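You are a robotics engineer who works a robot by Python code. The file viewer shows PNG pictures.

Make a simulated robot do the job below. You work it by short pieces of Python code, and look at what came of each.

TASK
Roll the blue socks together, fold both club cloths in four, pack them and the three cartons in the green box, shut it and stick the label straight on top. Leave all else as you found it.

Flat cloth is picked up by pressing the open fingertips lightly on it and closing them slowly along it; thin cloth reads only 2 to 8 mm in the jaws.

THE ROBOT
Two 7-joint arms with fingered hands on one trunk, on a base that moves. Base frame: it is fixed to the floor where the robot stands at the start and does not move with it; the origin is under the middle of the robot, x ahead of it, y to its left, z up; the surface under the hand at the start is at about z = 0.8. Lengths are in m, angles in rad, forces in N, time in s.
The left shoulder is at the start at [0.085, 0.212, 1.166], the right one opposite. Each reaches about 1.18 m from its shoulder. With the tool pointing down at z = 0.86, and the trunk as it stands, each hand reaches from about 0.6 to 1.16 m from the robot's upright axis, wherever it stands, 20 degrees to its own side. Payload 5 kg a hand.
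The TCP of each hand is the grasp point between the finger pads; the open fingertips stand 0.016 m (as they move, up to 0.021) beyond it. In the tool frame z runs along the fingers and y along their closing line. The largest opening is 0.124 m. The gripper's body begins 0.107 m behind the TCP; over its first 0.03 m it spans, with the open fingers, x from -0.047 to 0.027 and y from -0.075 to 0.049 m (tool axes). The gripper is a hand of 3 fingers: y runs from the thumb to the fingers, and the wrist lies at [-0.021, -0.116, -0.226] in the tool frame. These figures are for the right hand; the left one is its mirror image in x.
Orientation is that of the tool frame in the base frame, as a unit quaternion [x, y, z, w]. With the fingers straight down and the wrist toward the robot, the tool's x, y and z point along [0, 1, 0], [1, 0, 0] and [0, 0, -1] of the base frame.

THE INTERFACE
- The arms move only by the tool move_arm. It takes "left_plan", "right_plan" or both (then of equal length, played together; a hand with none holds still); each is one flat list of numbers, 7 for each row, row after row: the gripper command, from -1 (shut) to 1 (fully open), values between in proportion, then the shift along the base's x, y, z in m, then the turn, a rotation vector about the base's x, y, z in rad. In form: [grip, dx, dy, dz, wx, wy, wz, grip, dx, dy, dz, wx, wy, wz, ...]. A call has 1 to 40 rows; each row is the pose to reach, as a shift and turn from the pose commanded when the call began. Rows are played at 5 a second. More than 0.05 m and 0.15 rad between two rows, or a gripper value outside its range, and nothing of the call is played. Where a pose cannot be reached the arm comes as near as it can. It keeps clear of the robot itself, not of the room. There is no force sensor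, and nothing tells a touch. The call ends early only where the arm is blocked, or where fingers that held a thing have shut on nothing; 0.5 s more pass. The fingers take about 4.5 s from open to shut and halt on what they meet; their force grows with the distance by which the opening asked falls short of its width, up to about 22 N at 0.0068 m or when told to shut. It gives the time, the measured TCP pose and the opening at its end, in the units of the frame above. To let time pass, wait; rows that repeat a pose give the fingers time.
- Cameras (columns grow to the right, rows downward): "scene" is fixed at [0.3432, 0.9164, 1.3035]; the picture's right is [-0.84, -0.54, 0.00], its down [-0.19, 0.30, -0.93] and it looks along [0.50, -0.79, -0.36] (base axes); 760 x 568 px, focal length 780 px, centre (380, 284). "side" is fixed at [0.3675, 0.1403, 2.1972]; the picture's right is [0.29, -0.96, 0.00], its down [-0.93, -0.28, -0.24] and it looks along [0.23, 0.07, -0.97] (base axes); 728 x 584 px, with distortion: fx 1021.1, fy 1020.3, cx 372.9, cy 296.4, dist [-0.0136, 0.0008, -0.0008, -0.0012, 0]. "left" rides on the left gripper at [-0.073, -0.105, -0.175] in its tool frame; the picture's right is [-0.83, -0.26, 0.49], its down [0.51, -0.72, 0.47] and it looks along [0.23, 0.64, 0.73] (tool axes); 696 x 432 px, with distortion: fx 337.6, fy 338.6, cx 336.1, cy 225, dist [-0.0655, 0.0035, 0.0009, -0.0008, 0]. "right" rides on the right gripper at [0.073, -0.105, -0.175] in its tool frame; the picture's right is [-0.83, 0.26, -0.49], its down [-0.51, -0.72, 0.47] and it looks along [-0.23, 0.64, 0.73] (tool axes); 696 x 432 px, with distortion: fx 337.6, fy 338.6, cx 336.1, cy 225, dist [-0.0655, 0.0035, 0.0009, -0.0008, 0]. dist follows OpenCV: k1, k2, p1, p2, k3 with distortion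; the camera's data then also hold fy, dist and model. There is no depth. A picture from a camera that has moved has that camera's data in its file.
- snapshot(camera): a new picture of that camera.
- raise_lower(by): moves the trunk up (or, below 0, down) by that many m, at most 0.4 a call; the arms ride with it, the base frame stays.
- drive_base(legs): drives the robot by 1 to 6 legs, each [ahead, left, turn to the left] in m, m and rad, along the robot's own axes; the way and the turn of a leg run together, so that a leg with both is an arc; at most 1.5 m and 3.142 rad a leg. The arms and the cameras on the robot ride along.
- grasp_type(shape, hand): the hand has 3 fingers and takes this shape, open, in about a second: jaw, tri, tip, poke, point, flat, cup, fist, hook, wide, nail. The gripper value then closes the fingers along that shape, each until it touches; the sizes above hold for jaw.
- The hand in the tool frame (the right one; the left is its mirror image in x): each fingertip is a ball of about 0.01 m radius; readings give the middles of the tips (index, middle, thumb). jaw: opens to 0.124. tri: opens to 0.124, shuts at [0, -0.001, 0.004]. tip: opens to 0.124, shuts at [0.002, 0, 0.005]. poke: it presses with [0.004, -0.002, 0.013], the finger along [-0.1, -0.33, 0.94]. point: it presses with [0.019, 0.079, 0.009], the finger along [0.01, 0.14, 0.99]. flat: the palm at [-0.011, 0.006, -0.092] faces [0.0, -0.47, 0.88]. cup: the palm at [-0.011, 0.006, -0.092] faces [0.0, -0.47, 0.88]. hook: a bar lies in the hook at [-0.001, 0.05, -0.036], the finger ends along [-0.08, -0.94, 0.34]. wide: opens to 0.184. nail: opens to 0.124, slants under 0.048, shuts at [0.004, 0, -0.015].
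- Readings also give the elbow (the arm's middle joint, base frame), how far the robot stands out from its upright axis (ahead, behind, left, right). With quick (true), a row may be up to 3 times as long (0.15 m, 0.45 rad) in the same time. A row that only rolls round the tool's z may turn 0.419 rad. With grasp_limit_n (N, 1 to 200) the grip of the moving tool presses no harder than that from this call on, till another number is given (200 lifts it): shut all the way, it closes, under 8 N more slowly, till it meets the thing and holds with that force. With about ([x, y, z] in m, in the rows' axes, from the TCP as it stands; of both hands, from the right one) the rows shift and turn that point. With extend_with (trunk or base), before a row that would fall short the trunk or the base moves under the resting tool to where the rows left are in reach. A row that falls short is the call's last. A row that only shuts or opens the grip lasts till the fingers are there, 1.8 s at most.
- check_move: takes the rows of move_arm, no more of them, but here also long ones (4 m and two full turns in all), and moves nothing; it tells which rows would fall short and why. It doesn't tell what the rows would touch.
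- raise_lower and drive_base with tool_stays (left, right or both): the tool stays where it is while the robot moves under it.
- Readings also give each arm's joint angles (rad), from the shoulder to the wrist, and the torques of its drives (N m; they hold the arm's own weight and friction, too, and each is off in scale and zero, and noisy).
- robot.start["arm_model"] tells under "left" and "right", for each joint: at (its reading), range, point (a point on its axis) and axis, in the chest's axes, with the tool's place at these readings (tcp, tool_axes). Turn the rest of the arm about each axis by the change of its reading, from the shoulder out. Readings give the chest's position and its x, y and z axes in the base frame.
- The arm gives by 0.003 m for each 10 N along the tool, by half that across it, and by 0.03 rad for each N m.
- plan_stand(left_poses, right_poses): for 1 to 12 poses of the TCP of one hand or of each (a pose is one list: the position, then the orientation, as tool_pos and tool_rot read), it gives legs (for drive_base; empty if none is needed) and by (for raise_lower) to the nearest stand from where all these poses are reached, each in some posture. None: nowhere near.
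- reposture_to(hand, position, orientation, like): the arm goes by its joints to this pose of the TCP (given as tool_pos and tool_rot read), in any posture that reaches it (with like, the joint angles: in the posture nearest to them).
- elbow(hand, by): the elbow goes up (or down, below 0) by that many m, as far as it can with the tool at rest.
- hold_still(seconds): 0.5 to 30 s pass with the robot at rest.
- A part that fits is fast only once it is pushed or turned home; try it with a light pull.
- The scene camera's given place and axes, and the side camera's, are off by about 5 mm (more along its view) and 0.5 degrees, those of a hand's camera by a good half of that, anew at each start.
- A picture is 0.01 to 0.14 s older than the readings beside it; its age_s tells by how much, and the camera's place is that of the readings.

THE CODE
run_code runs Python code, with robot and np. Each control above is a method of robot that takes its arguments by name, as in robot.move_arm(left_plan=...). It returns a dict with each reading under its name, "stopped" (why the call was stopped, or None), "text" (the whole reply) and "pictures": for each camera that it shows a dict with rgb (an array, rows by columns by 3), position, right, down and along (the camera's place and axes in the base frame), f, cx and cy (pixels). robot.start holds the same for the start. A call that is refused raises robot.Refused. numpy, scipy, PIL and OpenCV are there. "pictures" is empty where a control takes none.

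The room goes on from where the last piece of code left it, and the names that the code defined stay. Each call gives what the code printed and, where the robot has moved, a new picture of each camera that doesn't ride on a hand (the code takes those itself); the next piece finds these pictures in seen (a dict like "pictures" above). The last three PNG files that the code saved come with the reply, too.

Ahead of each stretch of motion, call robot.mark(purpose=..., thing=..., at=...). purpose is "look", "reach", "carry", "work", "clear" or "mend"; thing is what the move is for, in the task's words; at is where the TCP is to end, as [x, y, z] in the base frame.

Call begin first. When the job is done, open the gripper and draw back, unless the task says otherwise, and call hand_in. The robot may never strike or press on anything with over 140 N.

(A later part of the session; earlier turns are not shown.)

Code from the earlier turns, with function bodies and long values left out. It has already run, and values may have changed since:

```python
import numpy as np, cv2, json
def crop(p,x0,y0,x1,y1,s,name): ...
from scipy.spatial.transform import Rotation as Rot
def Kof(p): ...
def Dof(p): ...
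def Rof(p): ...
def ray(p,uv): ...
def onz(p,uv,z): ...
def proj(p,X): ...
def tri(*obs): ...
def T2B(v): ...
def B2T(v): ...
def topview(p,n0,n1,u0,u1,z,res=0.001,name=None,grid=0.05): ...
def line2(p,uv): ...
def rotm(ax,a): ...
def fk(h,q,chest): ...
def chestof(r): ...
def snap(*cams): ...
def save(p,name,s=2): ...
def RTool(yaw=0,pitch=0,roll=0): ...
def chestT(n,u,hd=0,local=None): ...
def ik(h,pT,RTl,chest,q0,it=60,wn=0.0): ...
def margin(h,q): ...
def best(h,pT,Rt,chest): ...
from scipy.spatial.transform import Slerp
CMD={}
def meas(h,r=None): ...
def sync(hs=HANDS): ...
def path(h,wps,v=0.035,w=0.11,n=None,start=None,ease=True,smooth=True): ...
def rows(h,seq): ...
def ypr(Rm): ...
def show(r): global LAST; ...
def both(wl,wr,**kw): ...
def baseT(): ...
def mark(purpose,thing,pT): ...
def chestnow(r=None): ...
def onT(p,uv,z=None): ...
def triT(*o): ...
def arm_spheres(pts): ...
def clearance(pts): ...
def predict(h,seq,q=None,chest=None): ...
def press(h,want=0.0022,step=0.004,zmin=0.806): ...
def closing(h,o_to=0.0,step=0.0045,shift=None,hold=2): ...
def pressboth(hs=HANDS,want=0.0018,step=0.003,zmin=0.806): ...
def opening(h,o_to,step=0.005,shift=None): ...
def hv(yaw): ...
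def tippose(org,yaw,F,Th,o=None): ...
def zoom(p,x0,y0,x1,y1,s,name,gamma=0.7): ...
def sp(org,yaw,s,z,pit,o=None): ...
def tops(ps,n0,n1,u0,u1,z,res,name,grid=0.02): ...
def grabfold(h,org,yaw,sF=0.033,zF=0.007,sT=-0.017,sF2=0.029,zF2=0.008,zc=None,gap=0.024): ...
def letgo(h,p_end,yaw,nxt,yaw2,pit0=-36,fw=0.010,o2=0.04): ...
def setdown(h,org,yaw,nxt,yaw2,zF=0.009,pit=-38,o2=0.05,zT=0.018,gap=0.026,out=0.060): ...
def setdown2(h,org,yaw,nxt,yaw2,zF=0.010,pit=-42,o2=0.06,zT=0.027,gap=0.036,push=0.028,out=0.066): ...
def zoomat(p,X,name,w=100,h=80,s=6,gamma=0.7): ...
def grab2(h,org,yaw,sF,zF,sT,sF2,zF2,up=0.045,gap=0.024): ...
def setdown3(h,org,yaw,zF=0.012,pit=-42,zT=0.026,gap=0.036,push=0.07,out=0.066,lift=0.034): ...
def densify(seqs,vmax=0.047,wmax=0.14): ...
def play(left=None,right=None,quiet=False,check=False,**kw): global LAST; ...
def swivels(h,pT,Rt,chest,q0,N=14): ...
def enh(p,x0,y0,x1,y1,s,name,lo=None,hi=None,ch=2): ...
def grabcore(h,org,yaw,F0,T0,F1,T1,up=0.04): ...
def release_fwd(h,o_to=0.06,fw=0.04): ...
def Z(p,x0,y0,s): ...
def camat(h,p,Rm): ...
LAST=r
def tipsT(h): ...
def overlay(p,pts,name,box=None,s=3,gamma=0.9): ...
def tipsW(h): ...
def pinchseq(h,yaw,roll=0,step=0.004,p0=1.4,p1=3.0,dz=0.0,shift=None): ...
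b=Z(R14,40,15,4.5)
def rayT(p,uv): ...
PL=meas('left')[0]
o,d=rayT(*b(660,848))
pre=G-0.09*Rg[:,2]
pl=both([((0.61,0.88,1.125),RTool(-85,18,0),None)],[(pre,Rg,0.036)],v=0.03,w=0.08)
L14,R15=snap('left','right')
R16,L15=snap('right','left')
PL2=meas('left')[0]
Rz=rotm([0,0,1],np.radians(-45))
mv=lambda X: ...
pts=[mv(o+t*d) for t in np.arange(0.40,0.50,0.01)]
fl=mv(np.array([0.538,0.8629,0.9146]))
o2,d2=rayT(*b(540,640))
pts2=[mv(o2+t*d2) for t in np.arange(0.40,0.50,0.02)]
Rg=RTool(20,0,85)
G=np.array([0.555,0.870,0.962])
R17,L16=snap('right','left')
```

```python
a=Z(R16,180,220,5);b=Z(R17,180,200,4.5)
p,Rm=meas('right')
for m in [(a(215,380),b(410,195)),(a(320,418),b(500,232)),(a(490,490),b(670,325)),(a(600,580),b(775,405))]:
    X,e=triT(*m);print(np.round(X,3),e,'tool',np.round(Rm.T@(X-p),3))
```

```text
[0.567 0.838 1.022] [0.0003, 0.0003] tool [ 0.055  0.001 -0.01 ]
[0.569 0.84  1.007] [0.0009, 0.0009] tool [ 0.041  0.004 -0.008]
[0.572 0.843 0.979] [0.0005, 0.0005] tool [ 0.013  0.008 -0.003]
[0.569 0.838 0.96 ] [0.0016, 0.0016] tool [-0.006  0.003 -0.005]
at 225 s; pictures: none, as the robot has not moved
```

```python
G=CMD['right'][0]+0.014*Rg[:,2]+0.002*Rg[:,1]
mark('reach','white club cloth',G)
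seq=path('right',[(G,Rg,0.04)],v=0.012)
r=play(right=seq+[(G,Rg,0.0)]*2)
print(LAST['right_fingertips'])
R18,L17=snap('right','left');zoom(R18,180,160,420,400,4,'a.png',1.0);zoom(L17,340,220,560,432,4,'b.png',1.0)
```

```text
stopped: None clock 228.5
left [0.6098 0.8799 1.1251] ypr [-84.9  18.1   0.3] err mm [-0.2 -0.1  0.1] open 0.006 elbow [0.25  1.266 1.158] 
   q [0.932, 0.826, -0.618, 1.754, 1.831, -1.295, -0.855] tq [33.32, 11.12, 8.4, 4.91, 1.56, 1.62, -0.12]
right [0.5613 0.855  0.9643] ypr [18.8 -1.2 84.7] err mm [-1.  -0.7  0.9] open 0.0 elbow [0.153 0.371 0.944] 
   q [0.436, 0.326, -0.593, 1.623, 1.747, -0.712, 0.222] tq [26.33, -0.45, 5.18, 17.83, 0.91, 0.07, -0.91]
[[0.0091, 0.009, 0.006], [-0.0162, 0.0038, 0.0054], [0.001, -0.0077, 0.0034]]
at 229 s; pictures: scene, side, a.png, b.png
```

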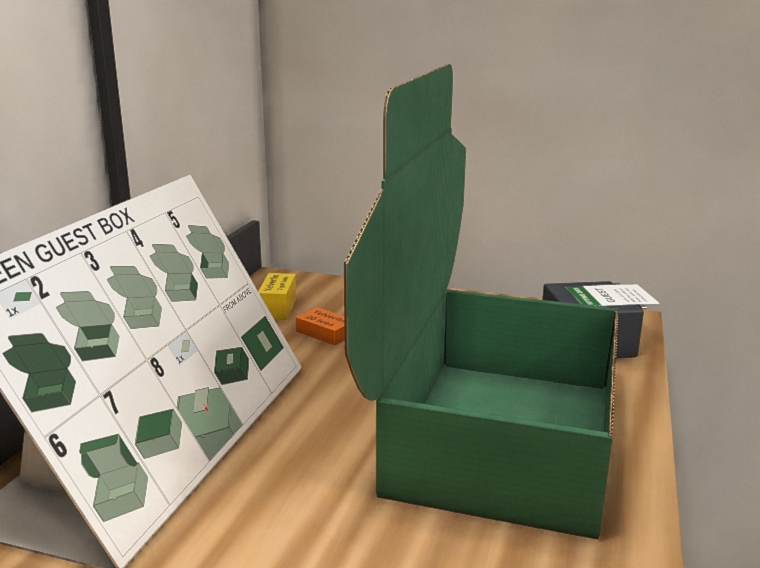

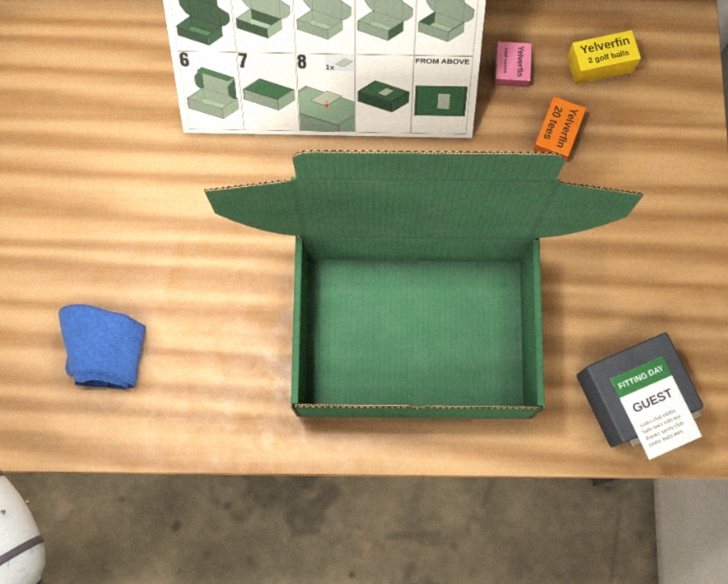

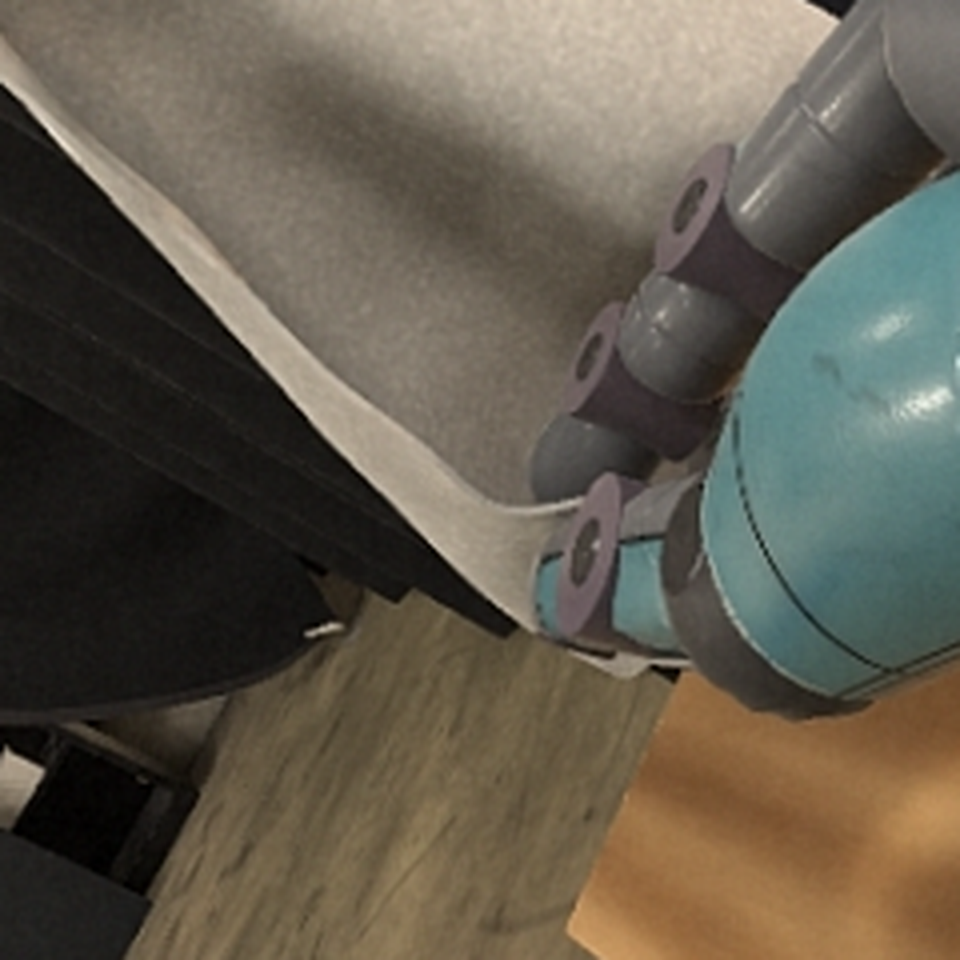

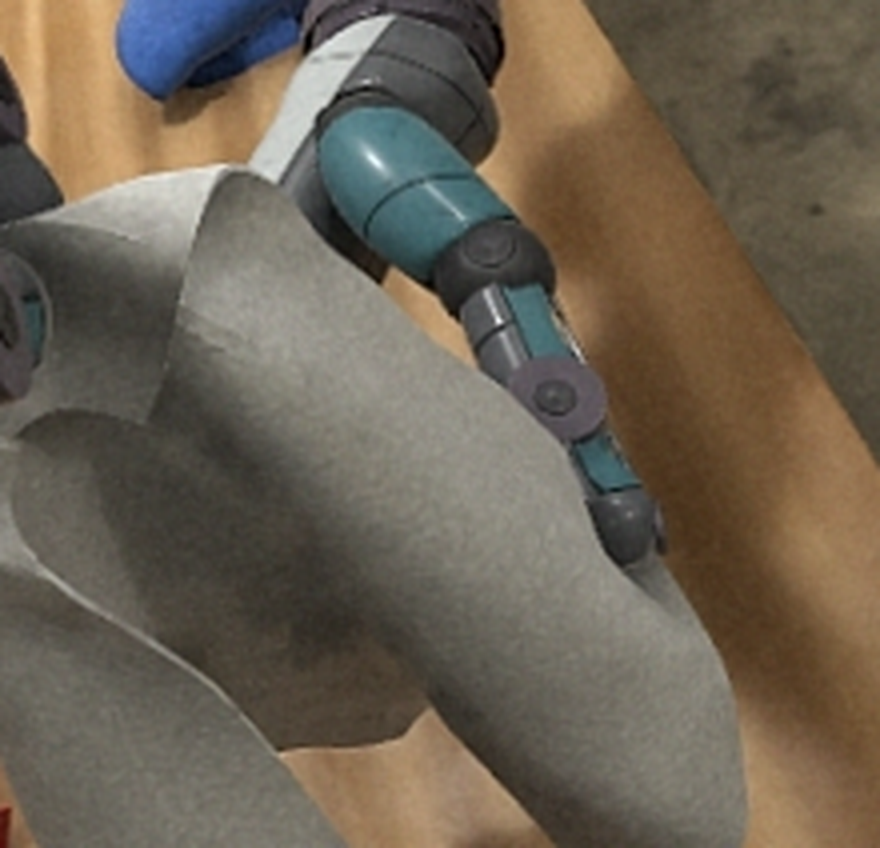

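```python
def swing(PLe,RLe,rel_e,RRe,N=16,mid=None):
    pl0,Rl0,ol=CMD['left'];pr0,Rr0,orr=CMD['right']
    rel0=pr0-pl0;d0=np.linalg.norm(rel0);d1=np.linalg.norm(rel_e)
    ax=np.cross(rel0,rel_e);ang=np.arctan2(np.linalg.norm(ax),rel0@rel_e);ax/=np.linalg.norm(ax)
    SL=Slerp([0,1],Rot.from_matrix([Rl0,RLe]));SR=Slerp([0,1],Rot.from_matrix([Rr0,RRe]))
    l=[];r_=[]
    for i in range(1,N+1):
        s=i/N;s=0.5*s+0.5*(3*s*s-2*s**3)
        p=pl0+(np.array(PLe)-pl0)*s
        rel=Rot.from_rotvec(ax*ang*s).apply(rel0/d0)*(d0+(d1-d0)*s)
        l.append((p,SL(s).as_matrix(),ol));r_.append((p+rel,SR(s).as_matrix(),orr))
    return dict(left=l,right=r_)
pl=swing((0.56,0.80,1.08),RTool(-45,10,0),np.array([0,-0.17,0]),RTool(5,8,0),N=17)
predict('left',pl['left']);predict('right',pl['right'])
mark('work','white club cloth',(0.56,0.63,1.08))
r=play(**pl)
R19,L18=snap('right','left');save(L18,'a.png',2);save(R19,'b.png',2)
```

```text
left q [ 0.85  0.83 -0.76  2.19  0.96 -1.15  0.26] elbow [0.228 1.266 1.133] err 0.0003 margin 0.33 {}
right q [ 0.87  0.69 -0.85  2.29  0.43 -1.64  0.98] elbow [0.266 0.221 1.105] err 0.0 margin 0.22 {'table': 0.103}
stopped: None clock 233.3
left [0.5598 0.7995 1.0806] ypr [-45.2  10.    0.1] err mm [-0.2 -0.5  0.6] open 0.006 elbow [0.229 1.266 1.133] 
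   q [0.85, 0.833, -0.757, 2.189, 0.962, -1.15, 0.26] tq [29.14, 8.92, 8.32, 5.53, -0.38, 2.22, -0.28]
right [0.5596 0.6296 1.0813] ypr [ 4.9  8.2 -0.1] err mm [-0.4 -0.4  1.3] open 0.0 elbow [0.267 0.223 1.103] 
   q [0.871, 0.688, -0.843, 2.297, 0.422, -1.653, 0.979] tq [28.89, 6.63, 10.78, 10.07, -1.39, 0.42, -0.69]
at 234 s; pictures: scene, side, a.png, b.png
```

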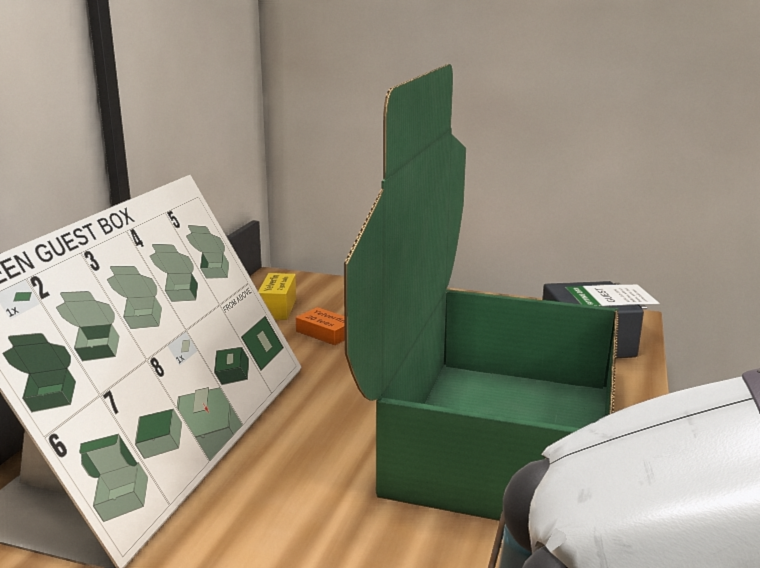

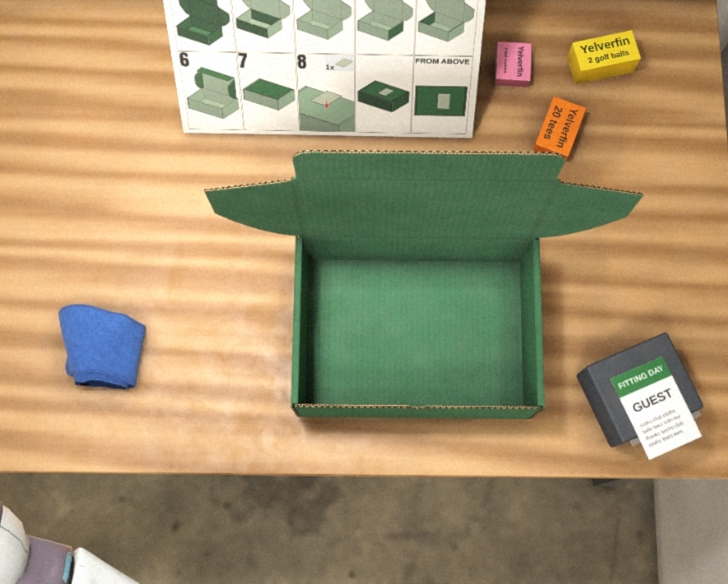

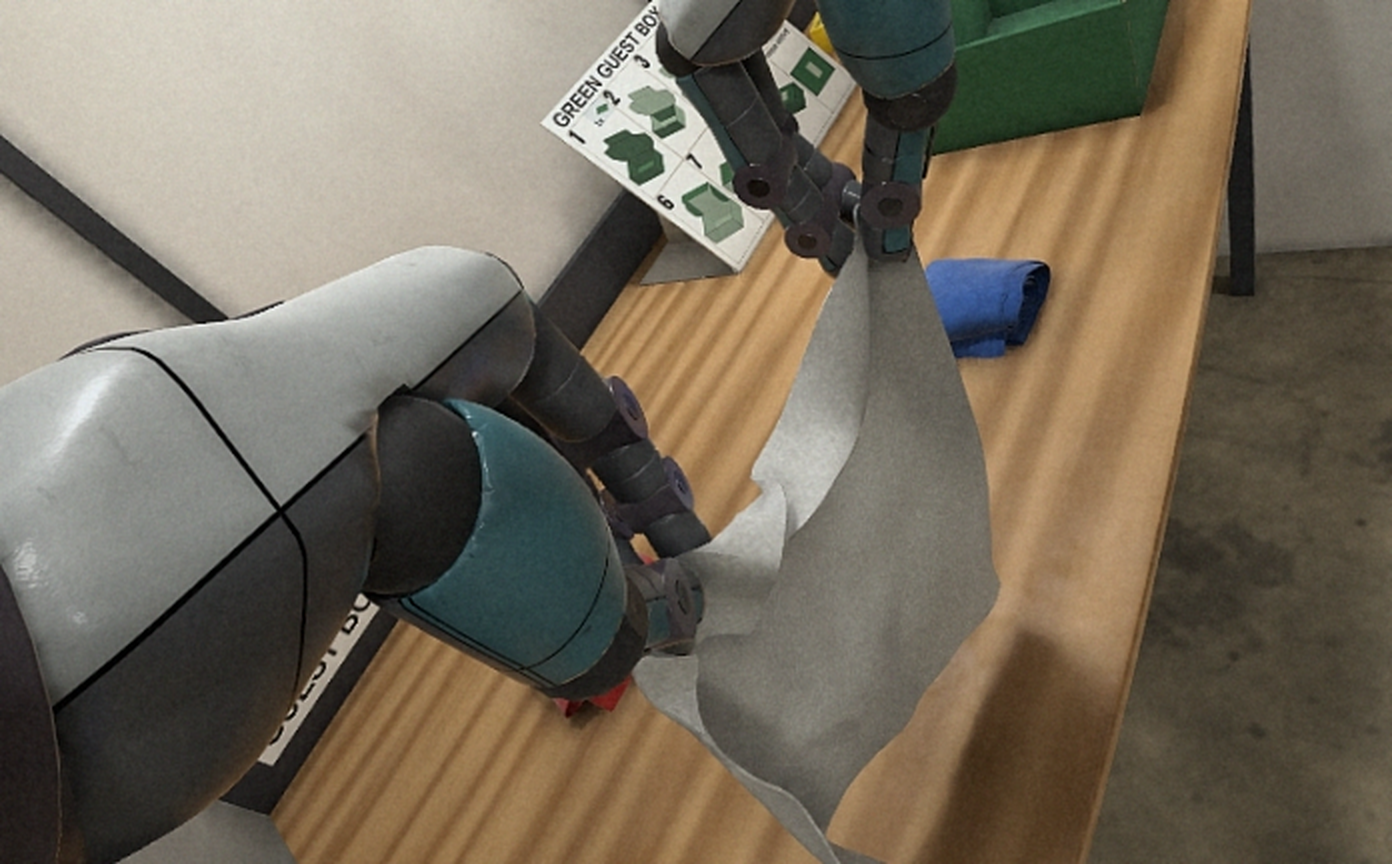

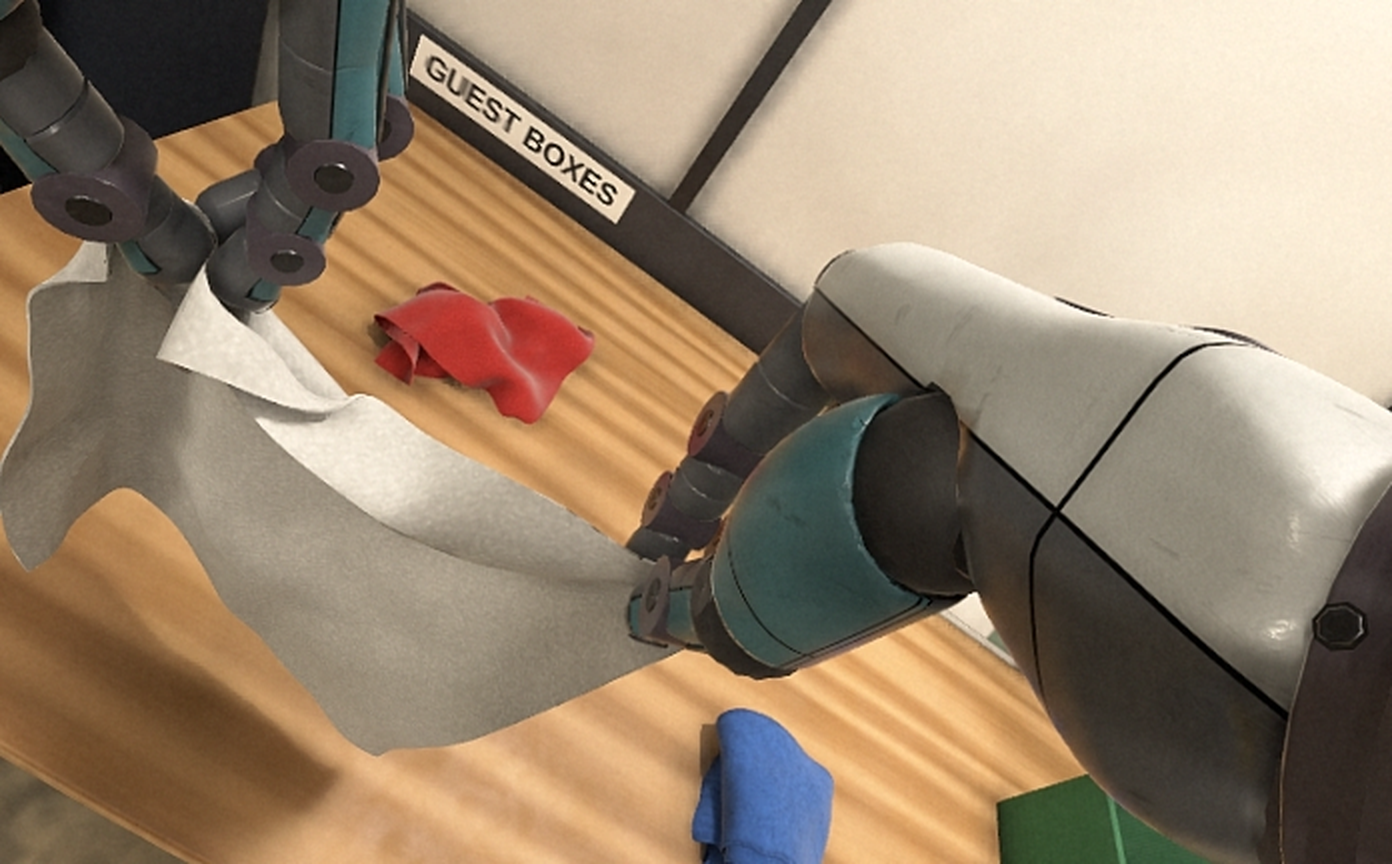

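```python
R19,L18=snap('right','left')
a=Z(L18,0,0,2);b=Z(R19,0,0,2)
print('B',triT(a(1000,590),b(378,755)))
print('mid',triT(a(828,835),b(125,488)))
print('top kink',triT(a(752,475),b(360,396)))
print('ridge end',triT(a(783,485),b(158,357)))
for z in (0.86,0.88,0.90): print('D',onT(*b(28,570),z))
zoom(L18,300,100,520,432,3,'a.png',1.0);zoom(R19,0,100,360,400,3,'b.png',1.0)
```

```text
B (array([0.5516, 0.6681, 0.8315]), [0.0033, 0.0033])
mid (array([0.5704, 0.8395, 0.9004]), [0.006, 0.006])
top kink (array([0.5662, 0.7459, 1.0646]), [0.0014, 0.0014])
ridge end (array([0.5159, 0.7711, 1.1038]), [0.0018, 0.0018])
D [0.5363 0.8564 0.86  ]
D [0.5304 0.8477 0.88  ]
D [0.5245 0.8391 0.9   ]
at 236 s; pictures: a.png, b.png
```

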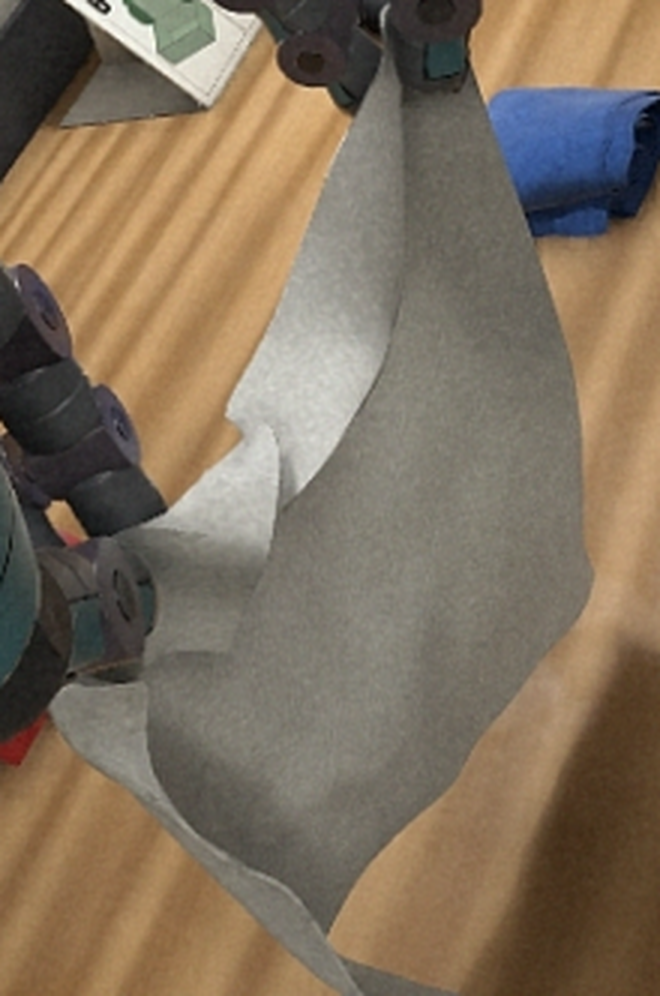

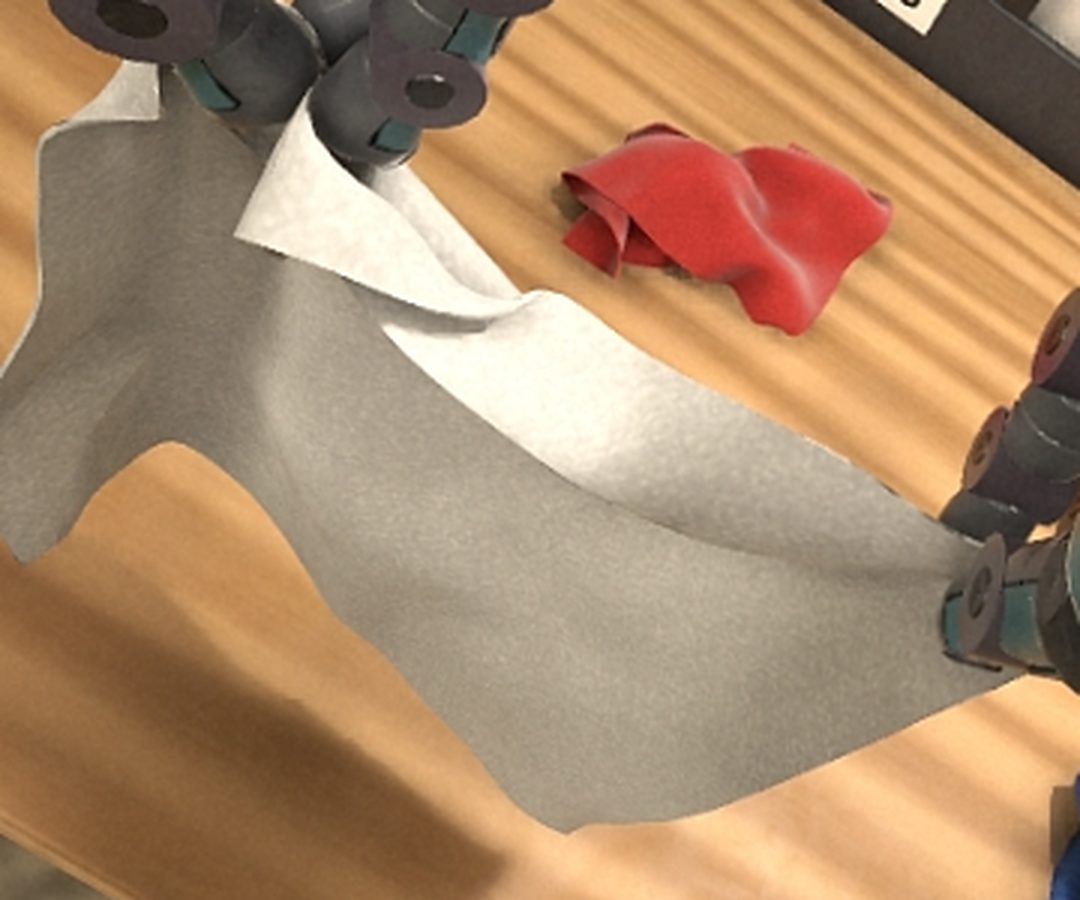

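```python
wl=[((0.575,0.803,1.035),RTool(-45,10,0),None),((0.655,0.803,0.962),RTool(-45,5,0),None),((0.752,0.803,0.895),RTool(-45,0,0),None)]
wr=[((0.578,0.622,1.06),RTool(3,5,0),None),((0.665,0.621,0.985),RTool(3,0,0),None),((0.769,0.621,0.914),RTool(3,-8,0),None)]
pl=both(wl,wr,v=0.02)
predict('left',pl['left']);predict('right',pl['right'])
mark('work','white club cloth',(0.769,0.621,0.914))
r=play(**pl)
R20,L19=snap('right','left');save(L19,'a.png',2);save(R20,'b.png',2)
```

```text
left q [ 0.97  0.53 -0.92  1.43  1.01 -1.02 -0.15] elbow [0.317 1.146 1.101] err 0.0003 margin 0.34 {}
right q [ 0.99  0.44 -0.9   1.45  0.58 -1.35  0.68] elbow [0.34  0.325 1.099] err 0.0003 margin 0.24 {}
stopped: None clock 239.9
left [0.7517 0.803  0.8947] ypr [-44.9  -0.    0. ] err mm [-0.3 -0.  -0.3] open 0.006 elbow [0.317 1.146 1.102] 
   q [0.967, 0.531, -0.922, 1.431, 1.012, -1.019, -0.15] tq [39.56, 6.26, 8.69, 8.04, 0.19, 1.93, -0.1]
right [0.768  0.6205 0.9148] ypr [ 3.  -8.2 -0.2] err mm [-1.  -0.5  0.8] open 0.0 elbow [0.34  0.326 1.1  ] 
   q [0.993, 0.443, -0.901, 1.449, 0.576, -1.351, 0.681] tq [39.87, 3.67, 11.37, 13.3, -0.88, 0.45, -0.67]
at 240 s; pictures: scene, side, a.png, b.png
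```

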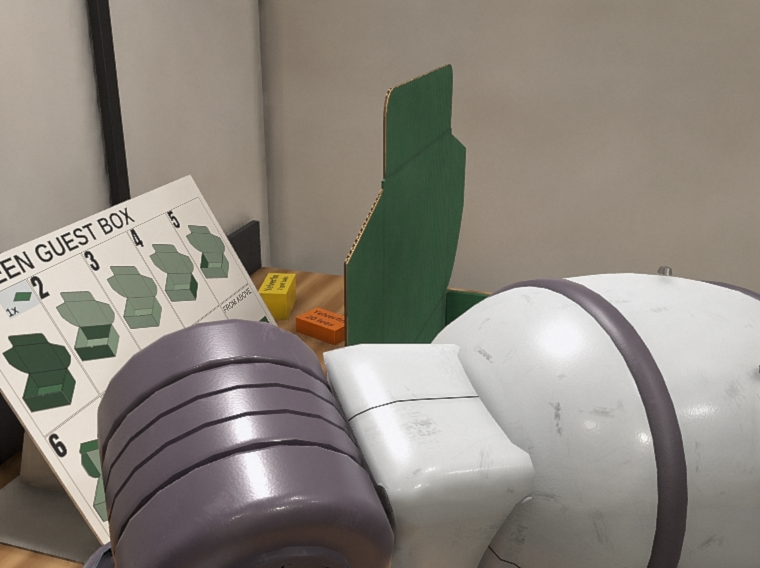

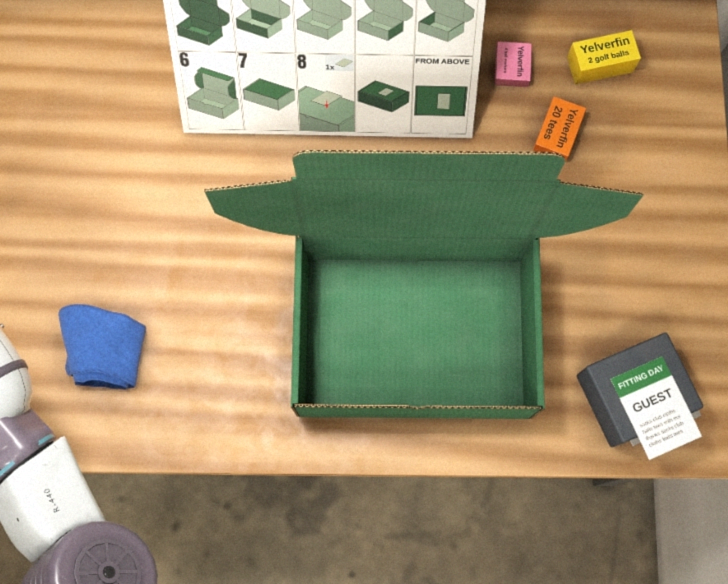

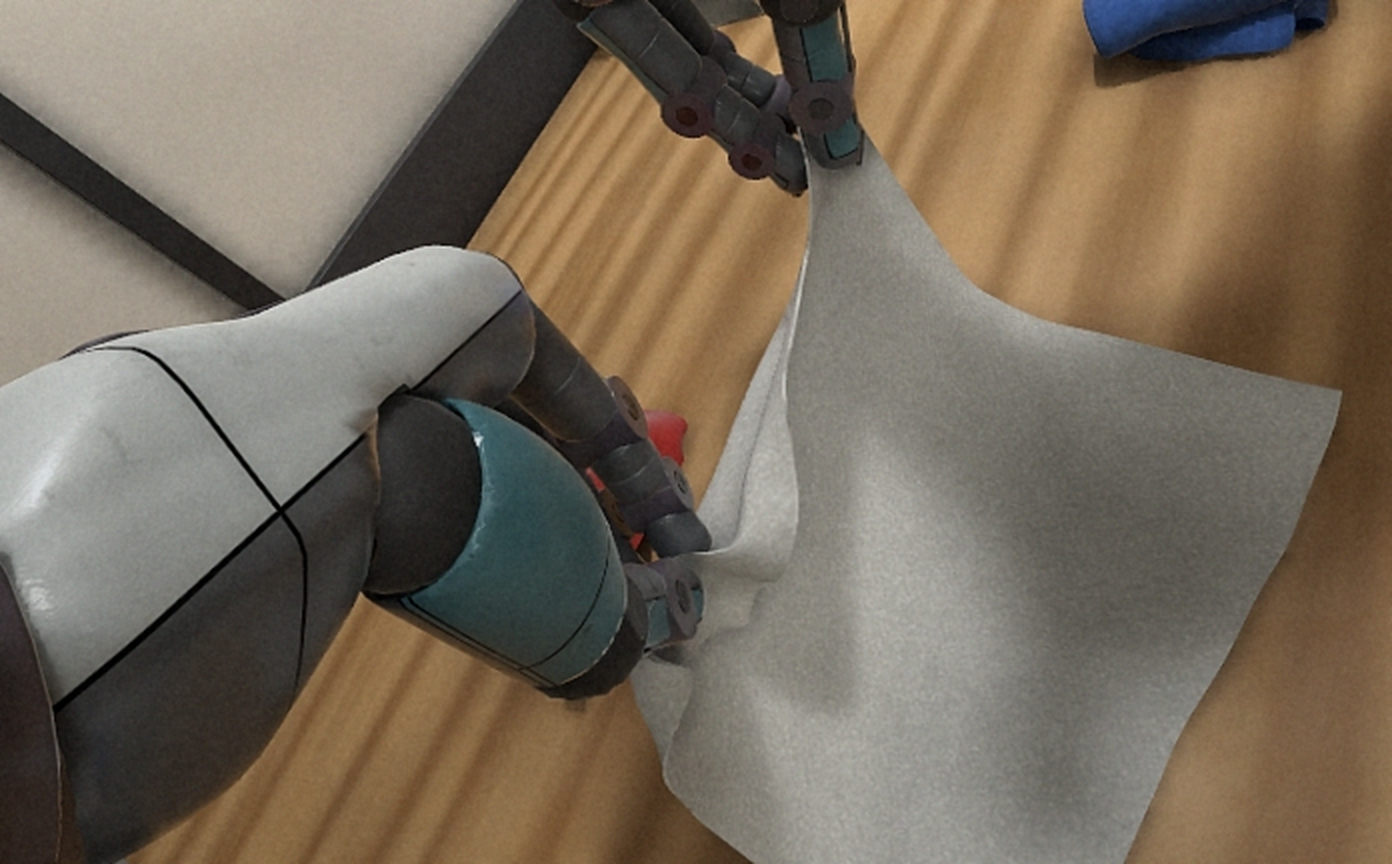

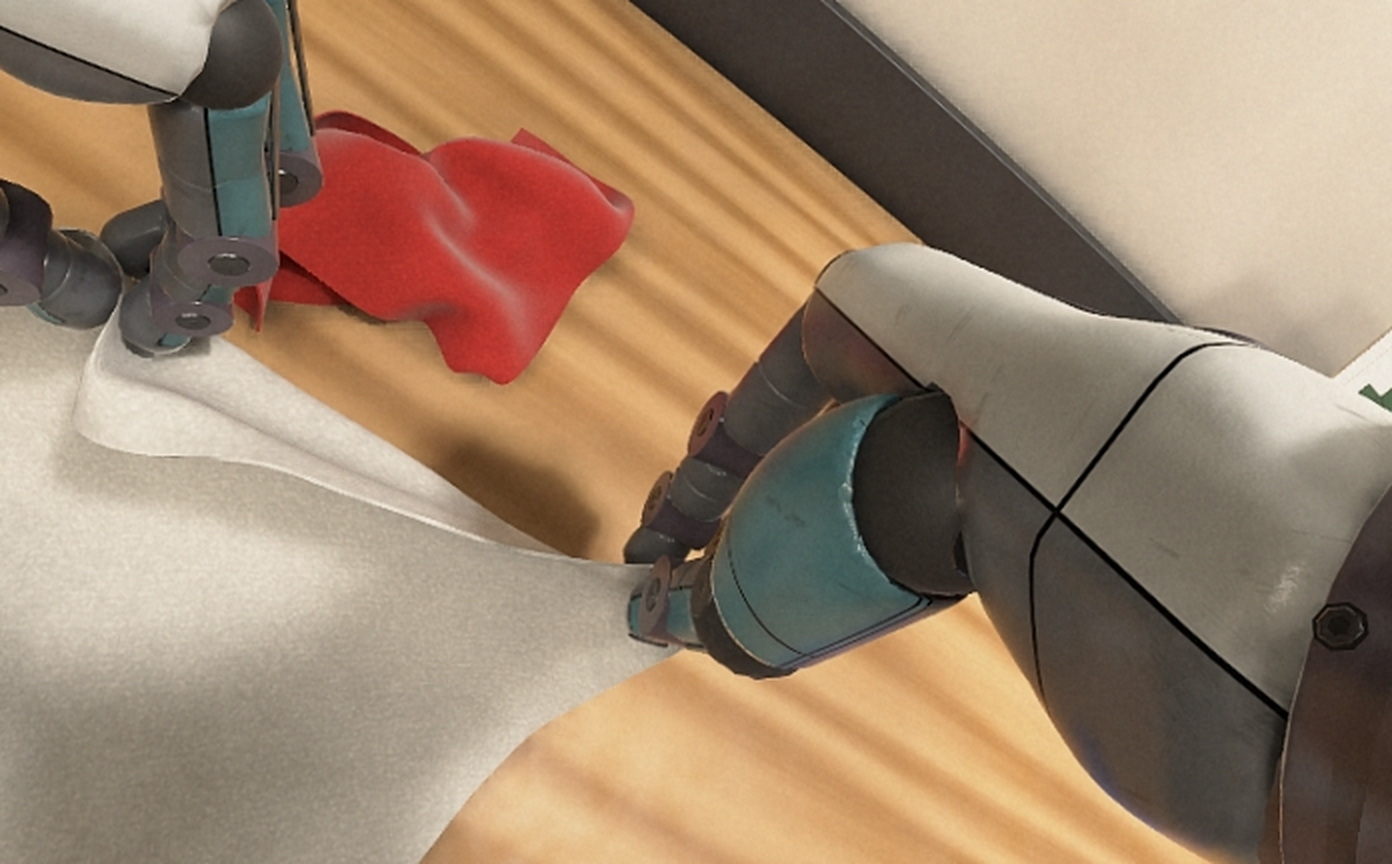

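```python
a=Z(L19,0,0,2)
for uv in [(1341,392),(1285,552),(1190,720),(1135,862),(1150,345),(1040,320),(750,862)]: print(uv,np.round(onT(*a(*uv),0.804),4))
tops([L19,R20],0.50,0.85,0.55,0.92,0.804,0.0006,'a.png')
```

```text
(1341, 392) [0.583  0.6504 0.804 ]
(1285, 552) [0.5937 0.7141 0.804 ]
(1190, 720) [0.6112 0.7762 0.804 ]
(1135, 862) [0.6172 0.8223 0.804 ]
(1150, 345) [0.6451 0.636  0.804 ]
(1040, 320) [0.6889 0.6261 0.804 ]
(750, 862) [0.7318 0.8768 0.804 ]
at 240 s; pictures: _t.png, a.png
```

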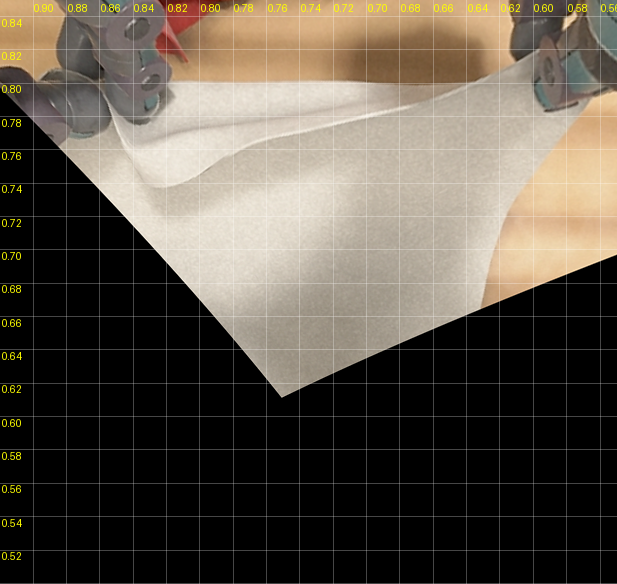

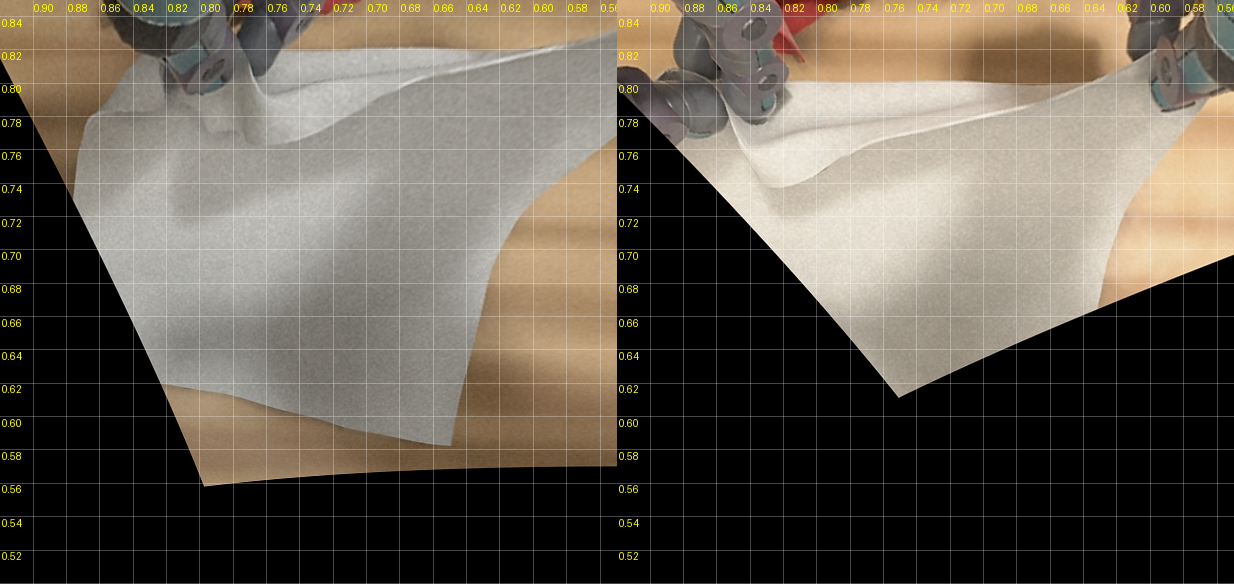

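```python
B0=np.array([0.583,0.650,0.802]);th=np.radians(-12)
e2=np.array([np.cos(th),np.sin(th),0]);e1=np.array([-np.sin(th),np.cos(th),0]);ez=np.array([0,0,1.])
cc=lambda a1,a2,h:B0+a1*e1+a2*e2+h*ez
wl=[(cc(0.197,0.108,0.078),RTool(-52,3,0),None),(cc(0.204,0.078,0.054),RTool(-56,5,0),None),(cc(0.205,0.056,0.032),RTool(-57,5,0),None)]
wr=[(cc(0.016,0.128,0.102),RTool(-4,2,0),None),(cc(0.022,0.072,0.072),RTool(-9,12,0),None),(cc(0.022,0.036,0.040),RTool(-11,18,0),None)]
n=12
pl=dict(left=path('left',wl,n=n),right=path('right',wr,n=n))
print([round(np.linalg.norm(a_[0]-b_[0]),3) for a_,b_ in zip(pl['left'],pl['right'])])
predict('left',pl['left']);predict('right',pl['right'])
mark('work','white club cloth',cc(0.022,0.028,0.024))
r=play(**pl)
R21,L20=snap('right','left');save(L20,'a.png',2);save(R21,'b.png',2)
tops([L20,R21],0.52,0.82,0.58,0.95,0.804,0.0006,'c.png')
```

```text
[np.float64(0.184), np.float64(0.183), np.float64(0.183), np.float64(0.184), np.float64(0.184), np.float64(0.184), np.float64(0.183), np.float64(0.183), np.float64(0.183), np.float64(0.184), np.float64(0.184), np.float64(0.184)]
left q [ 0.81  0.66 -0.9   1.52  1.22 -0.88 -0.49] elbow [0.251 1.2   1.079] err 0.0003 margin 0.94 {}
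right q [ 0.63  0.51 -1.05  1.88 -0.24 -1.38  1.3 ] elbow [0.21  0.301 1.001] err 0.0 margin 0.62 {}
stopped: None clock 243.2
left [0.6805 0.8393 0.8336] ypr [-57.1   5.    0.1] err mm [ 0.1  0.4 -0.4] open 0.006 elbow [0.25  1.199 1.077] 
   q [0.805, 0.656, -0.89, 1.522, 1.218, -0.883, -0.492] tq [34.57, 9.11, 8.62, 8.59, 0.73, 1.72, -0.14]
right [0.6217 0.6635 0.8421] ypr [-11.1  18.   -0.2] err mm [-1.  -0.5  0.1] open 0.0 elbow [0.21  0.3   1.001] 
   q [0.628, 0.506, -1.051, 1.885, -0.244, -1.389, 1.3] tq [27.06, 2.6, 8.92, 15.81, -1.83, -0.12, -0.59]
at 244 s; pictures: scene, side, b.png, _t.png, c.png
```

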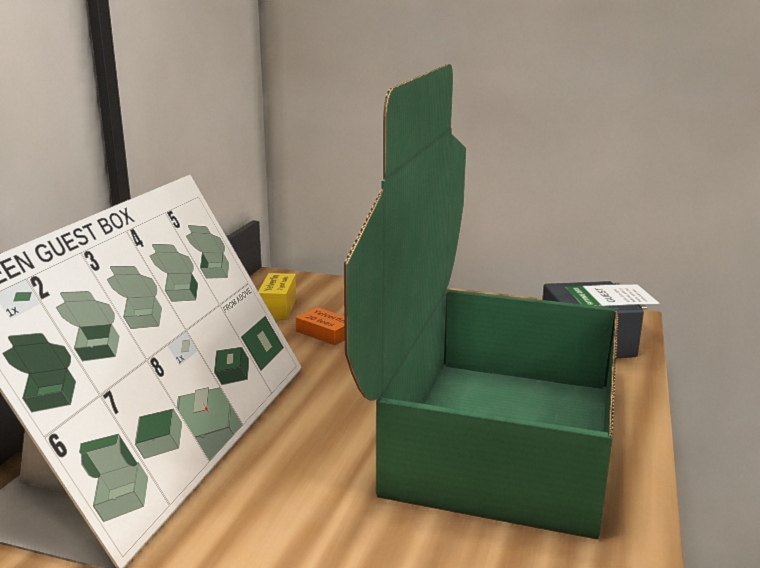

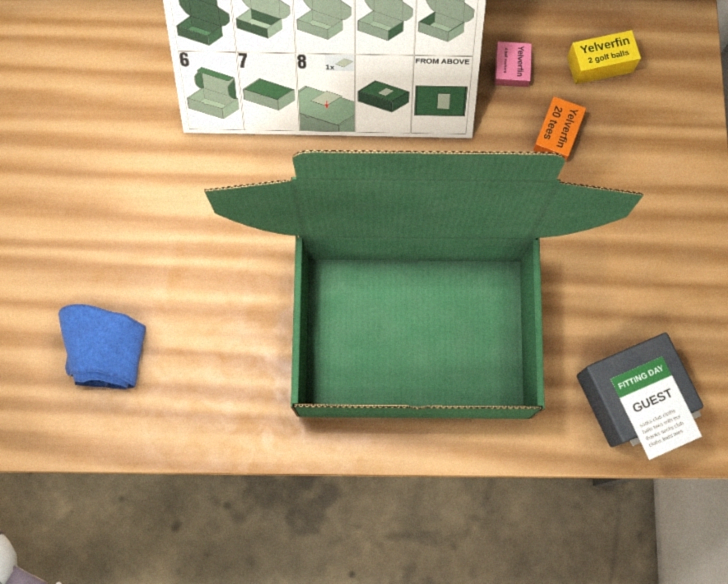

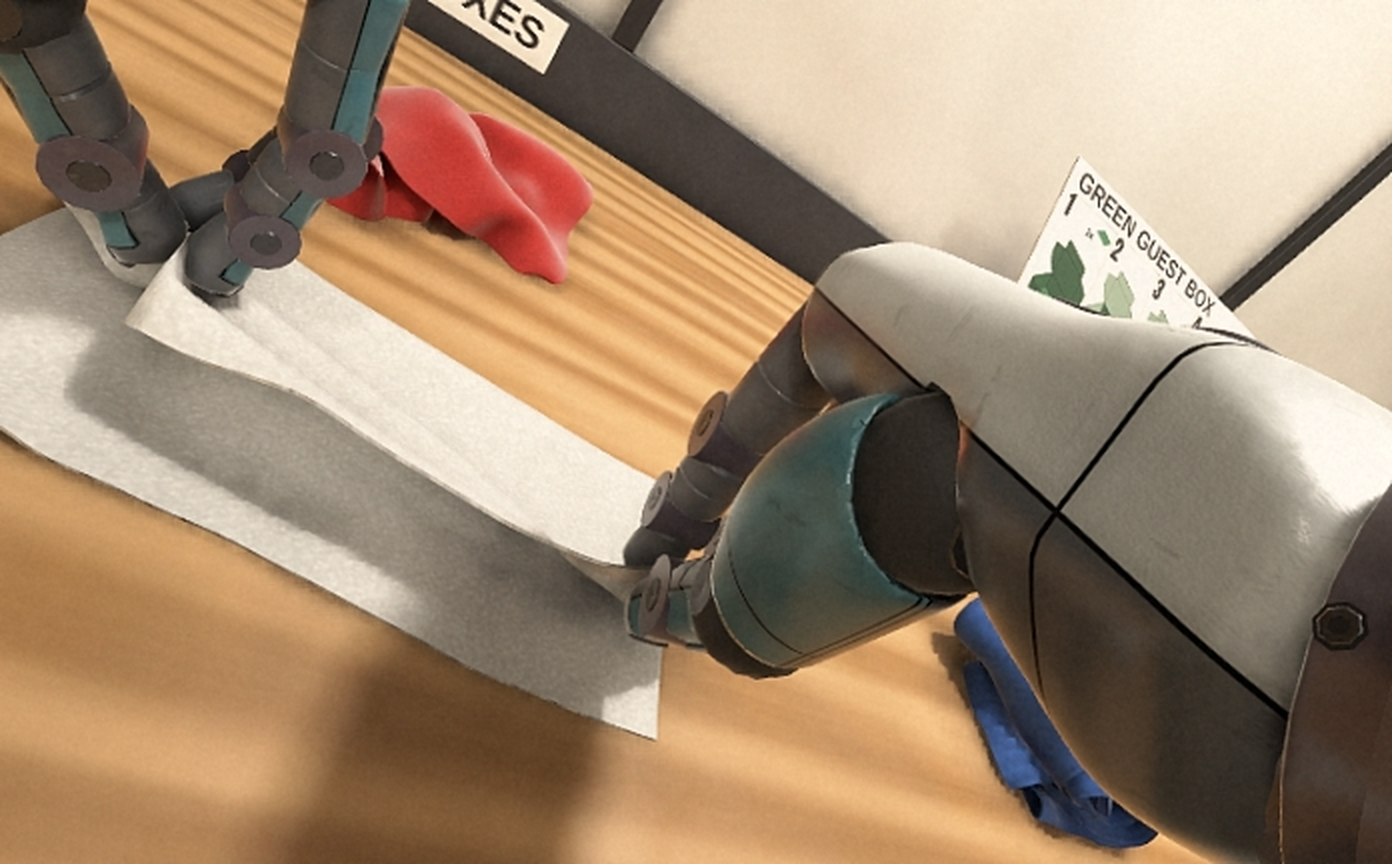

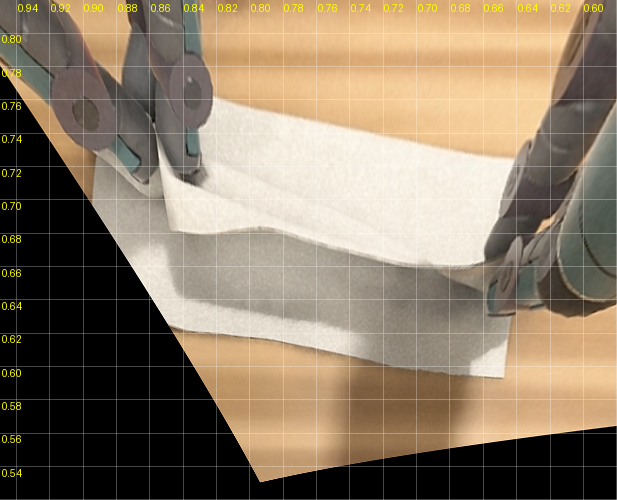

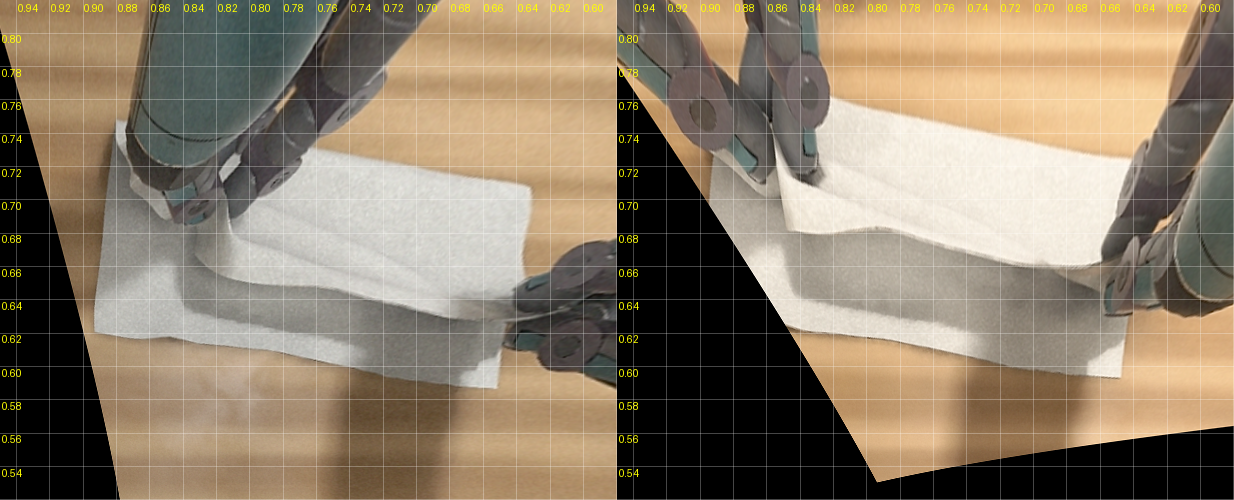

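```python
zoom(L20,290,30,560,432,2.6,'a.png',1.0);zoom(R21,0,70,200,240,5,'b.png',1.6)
a=Z(L20,0,0,1);b=Z(R21,0,0,2)
```

```text
at 244 s; pictures: a.png, b.png
```

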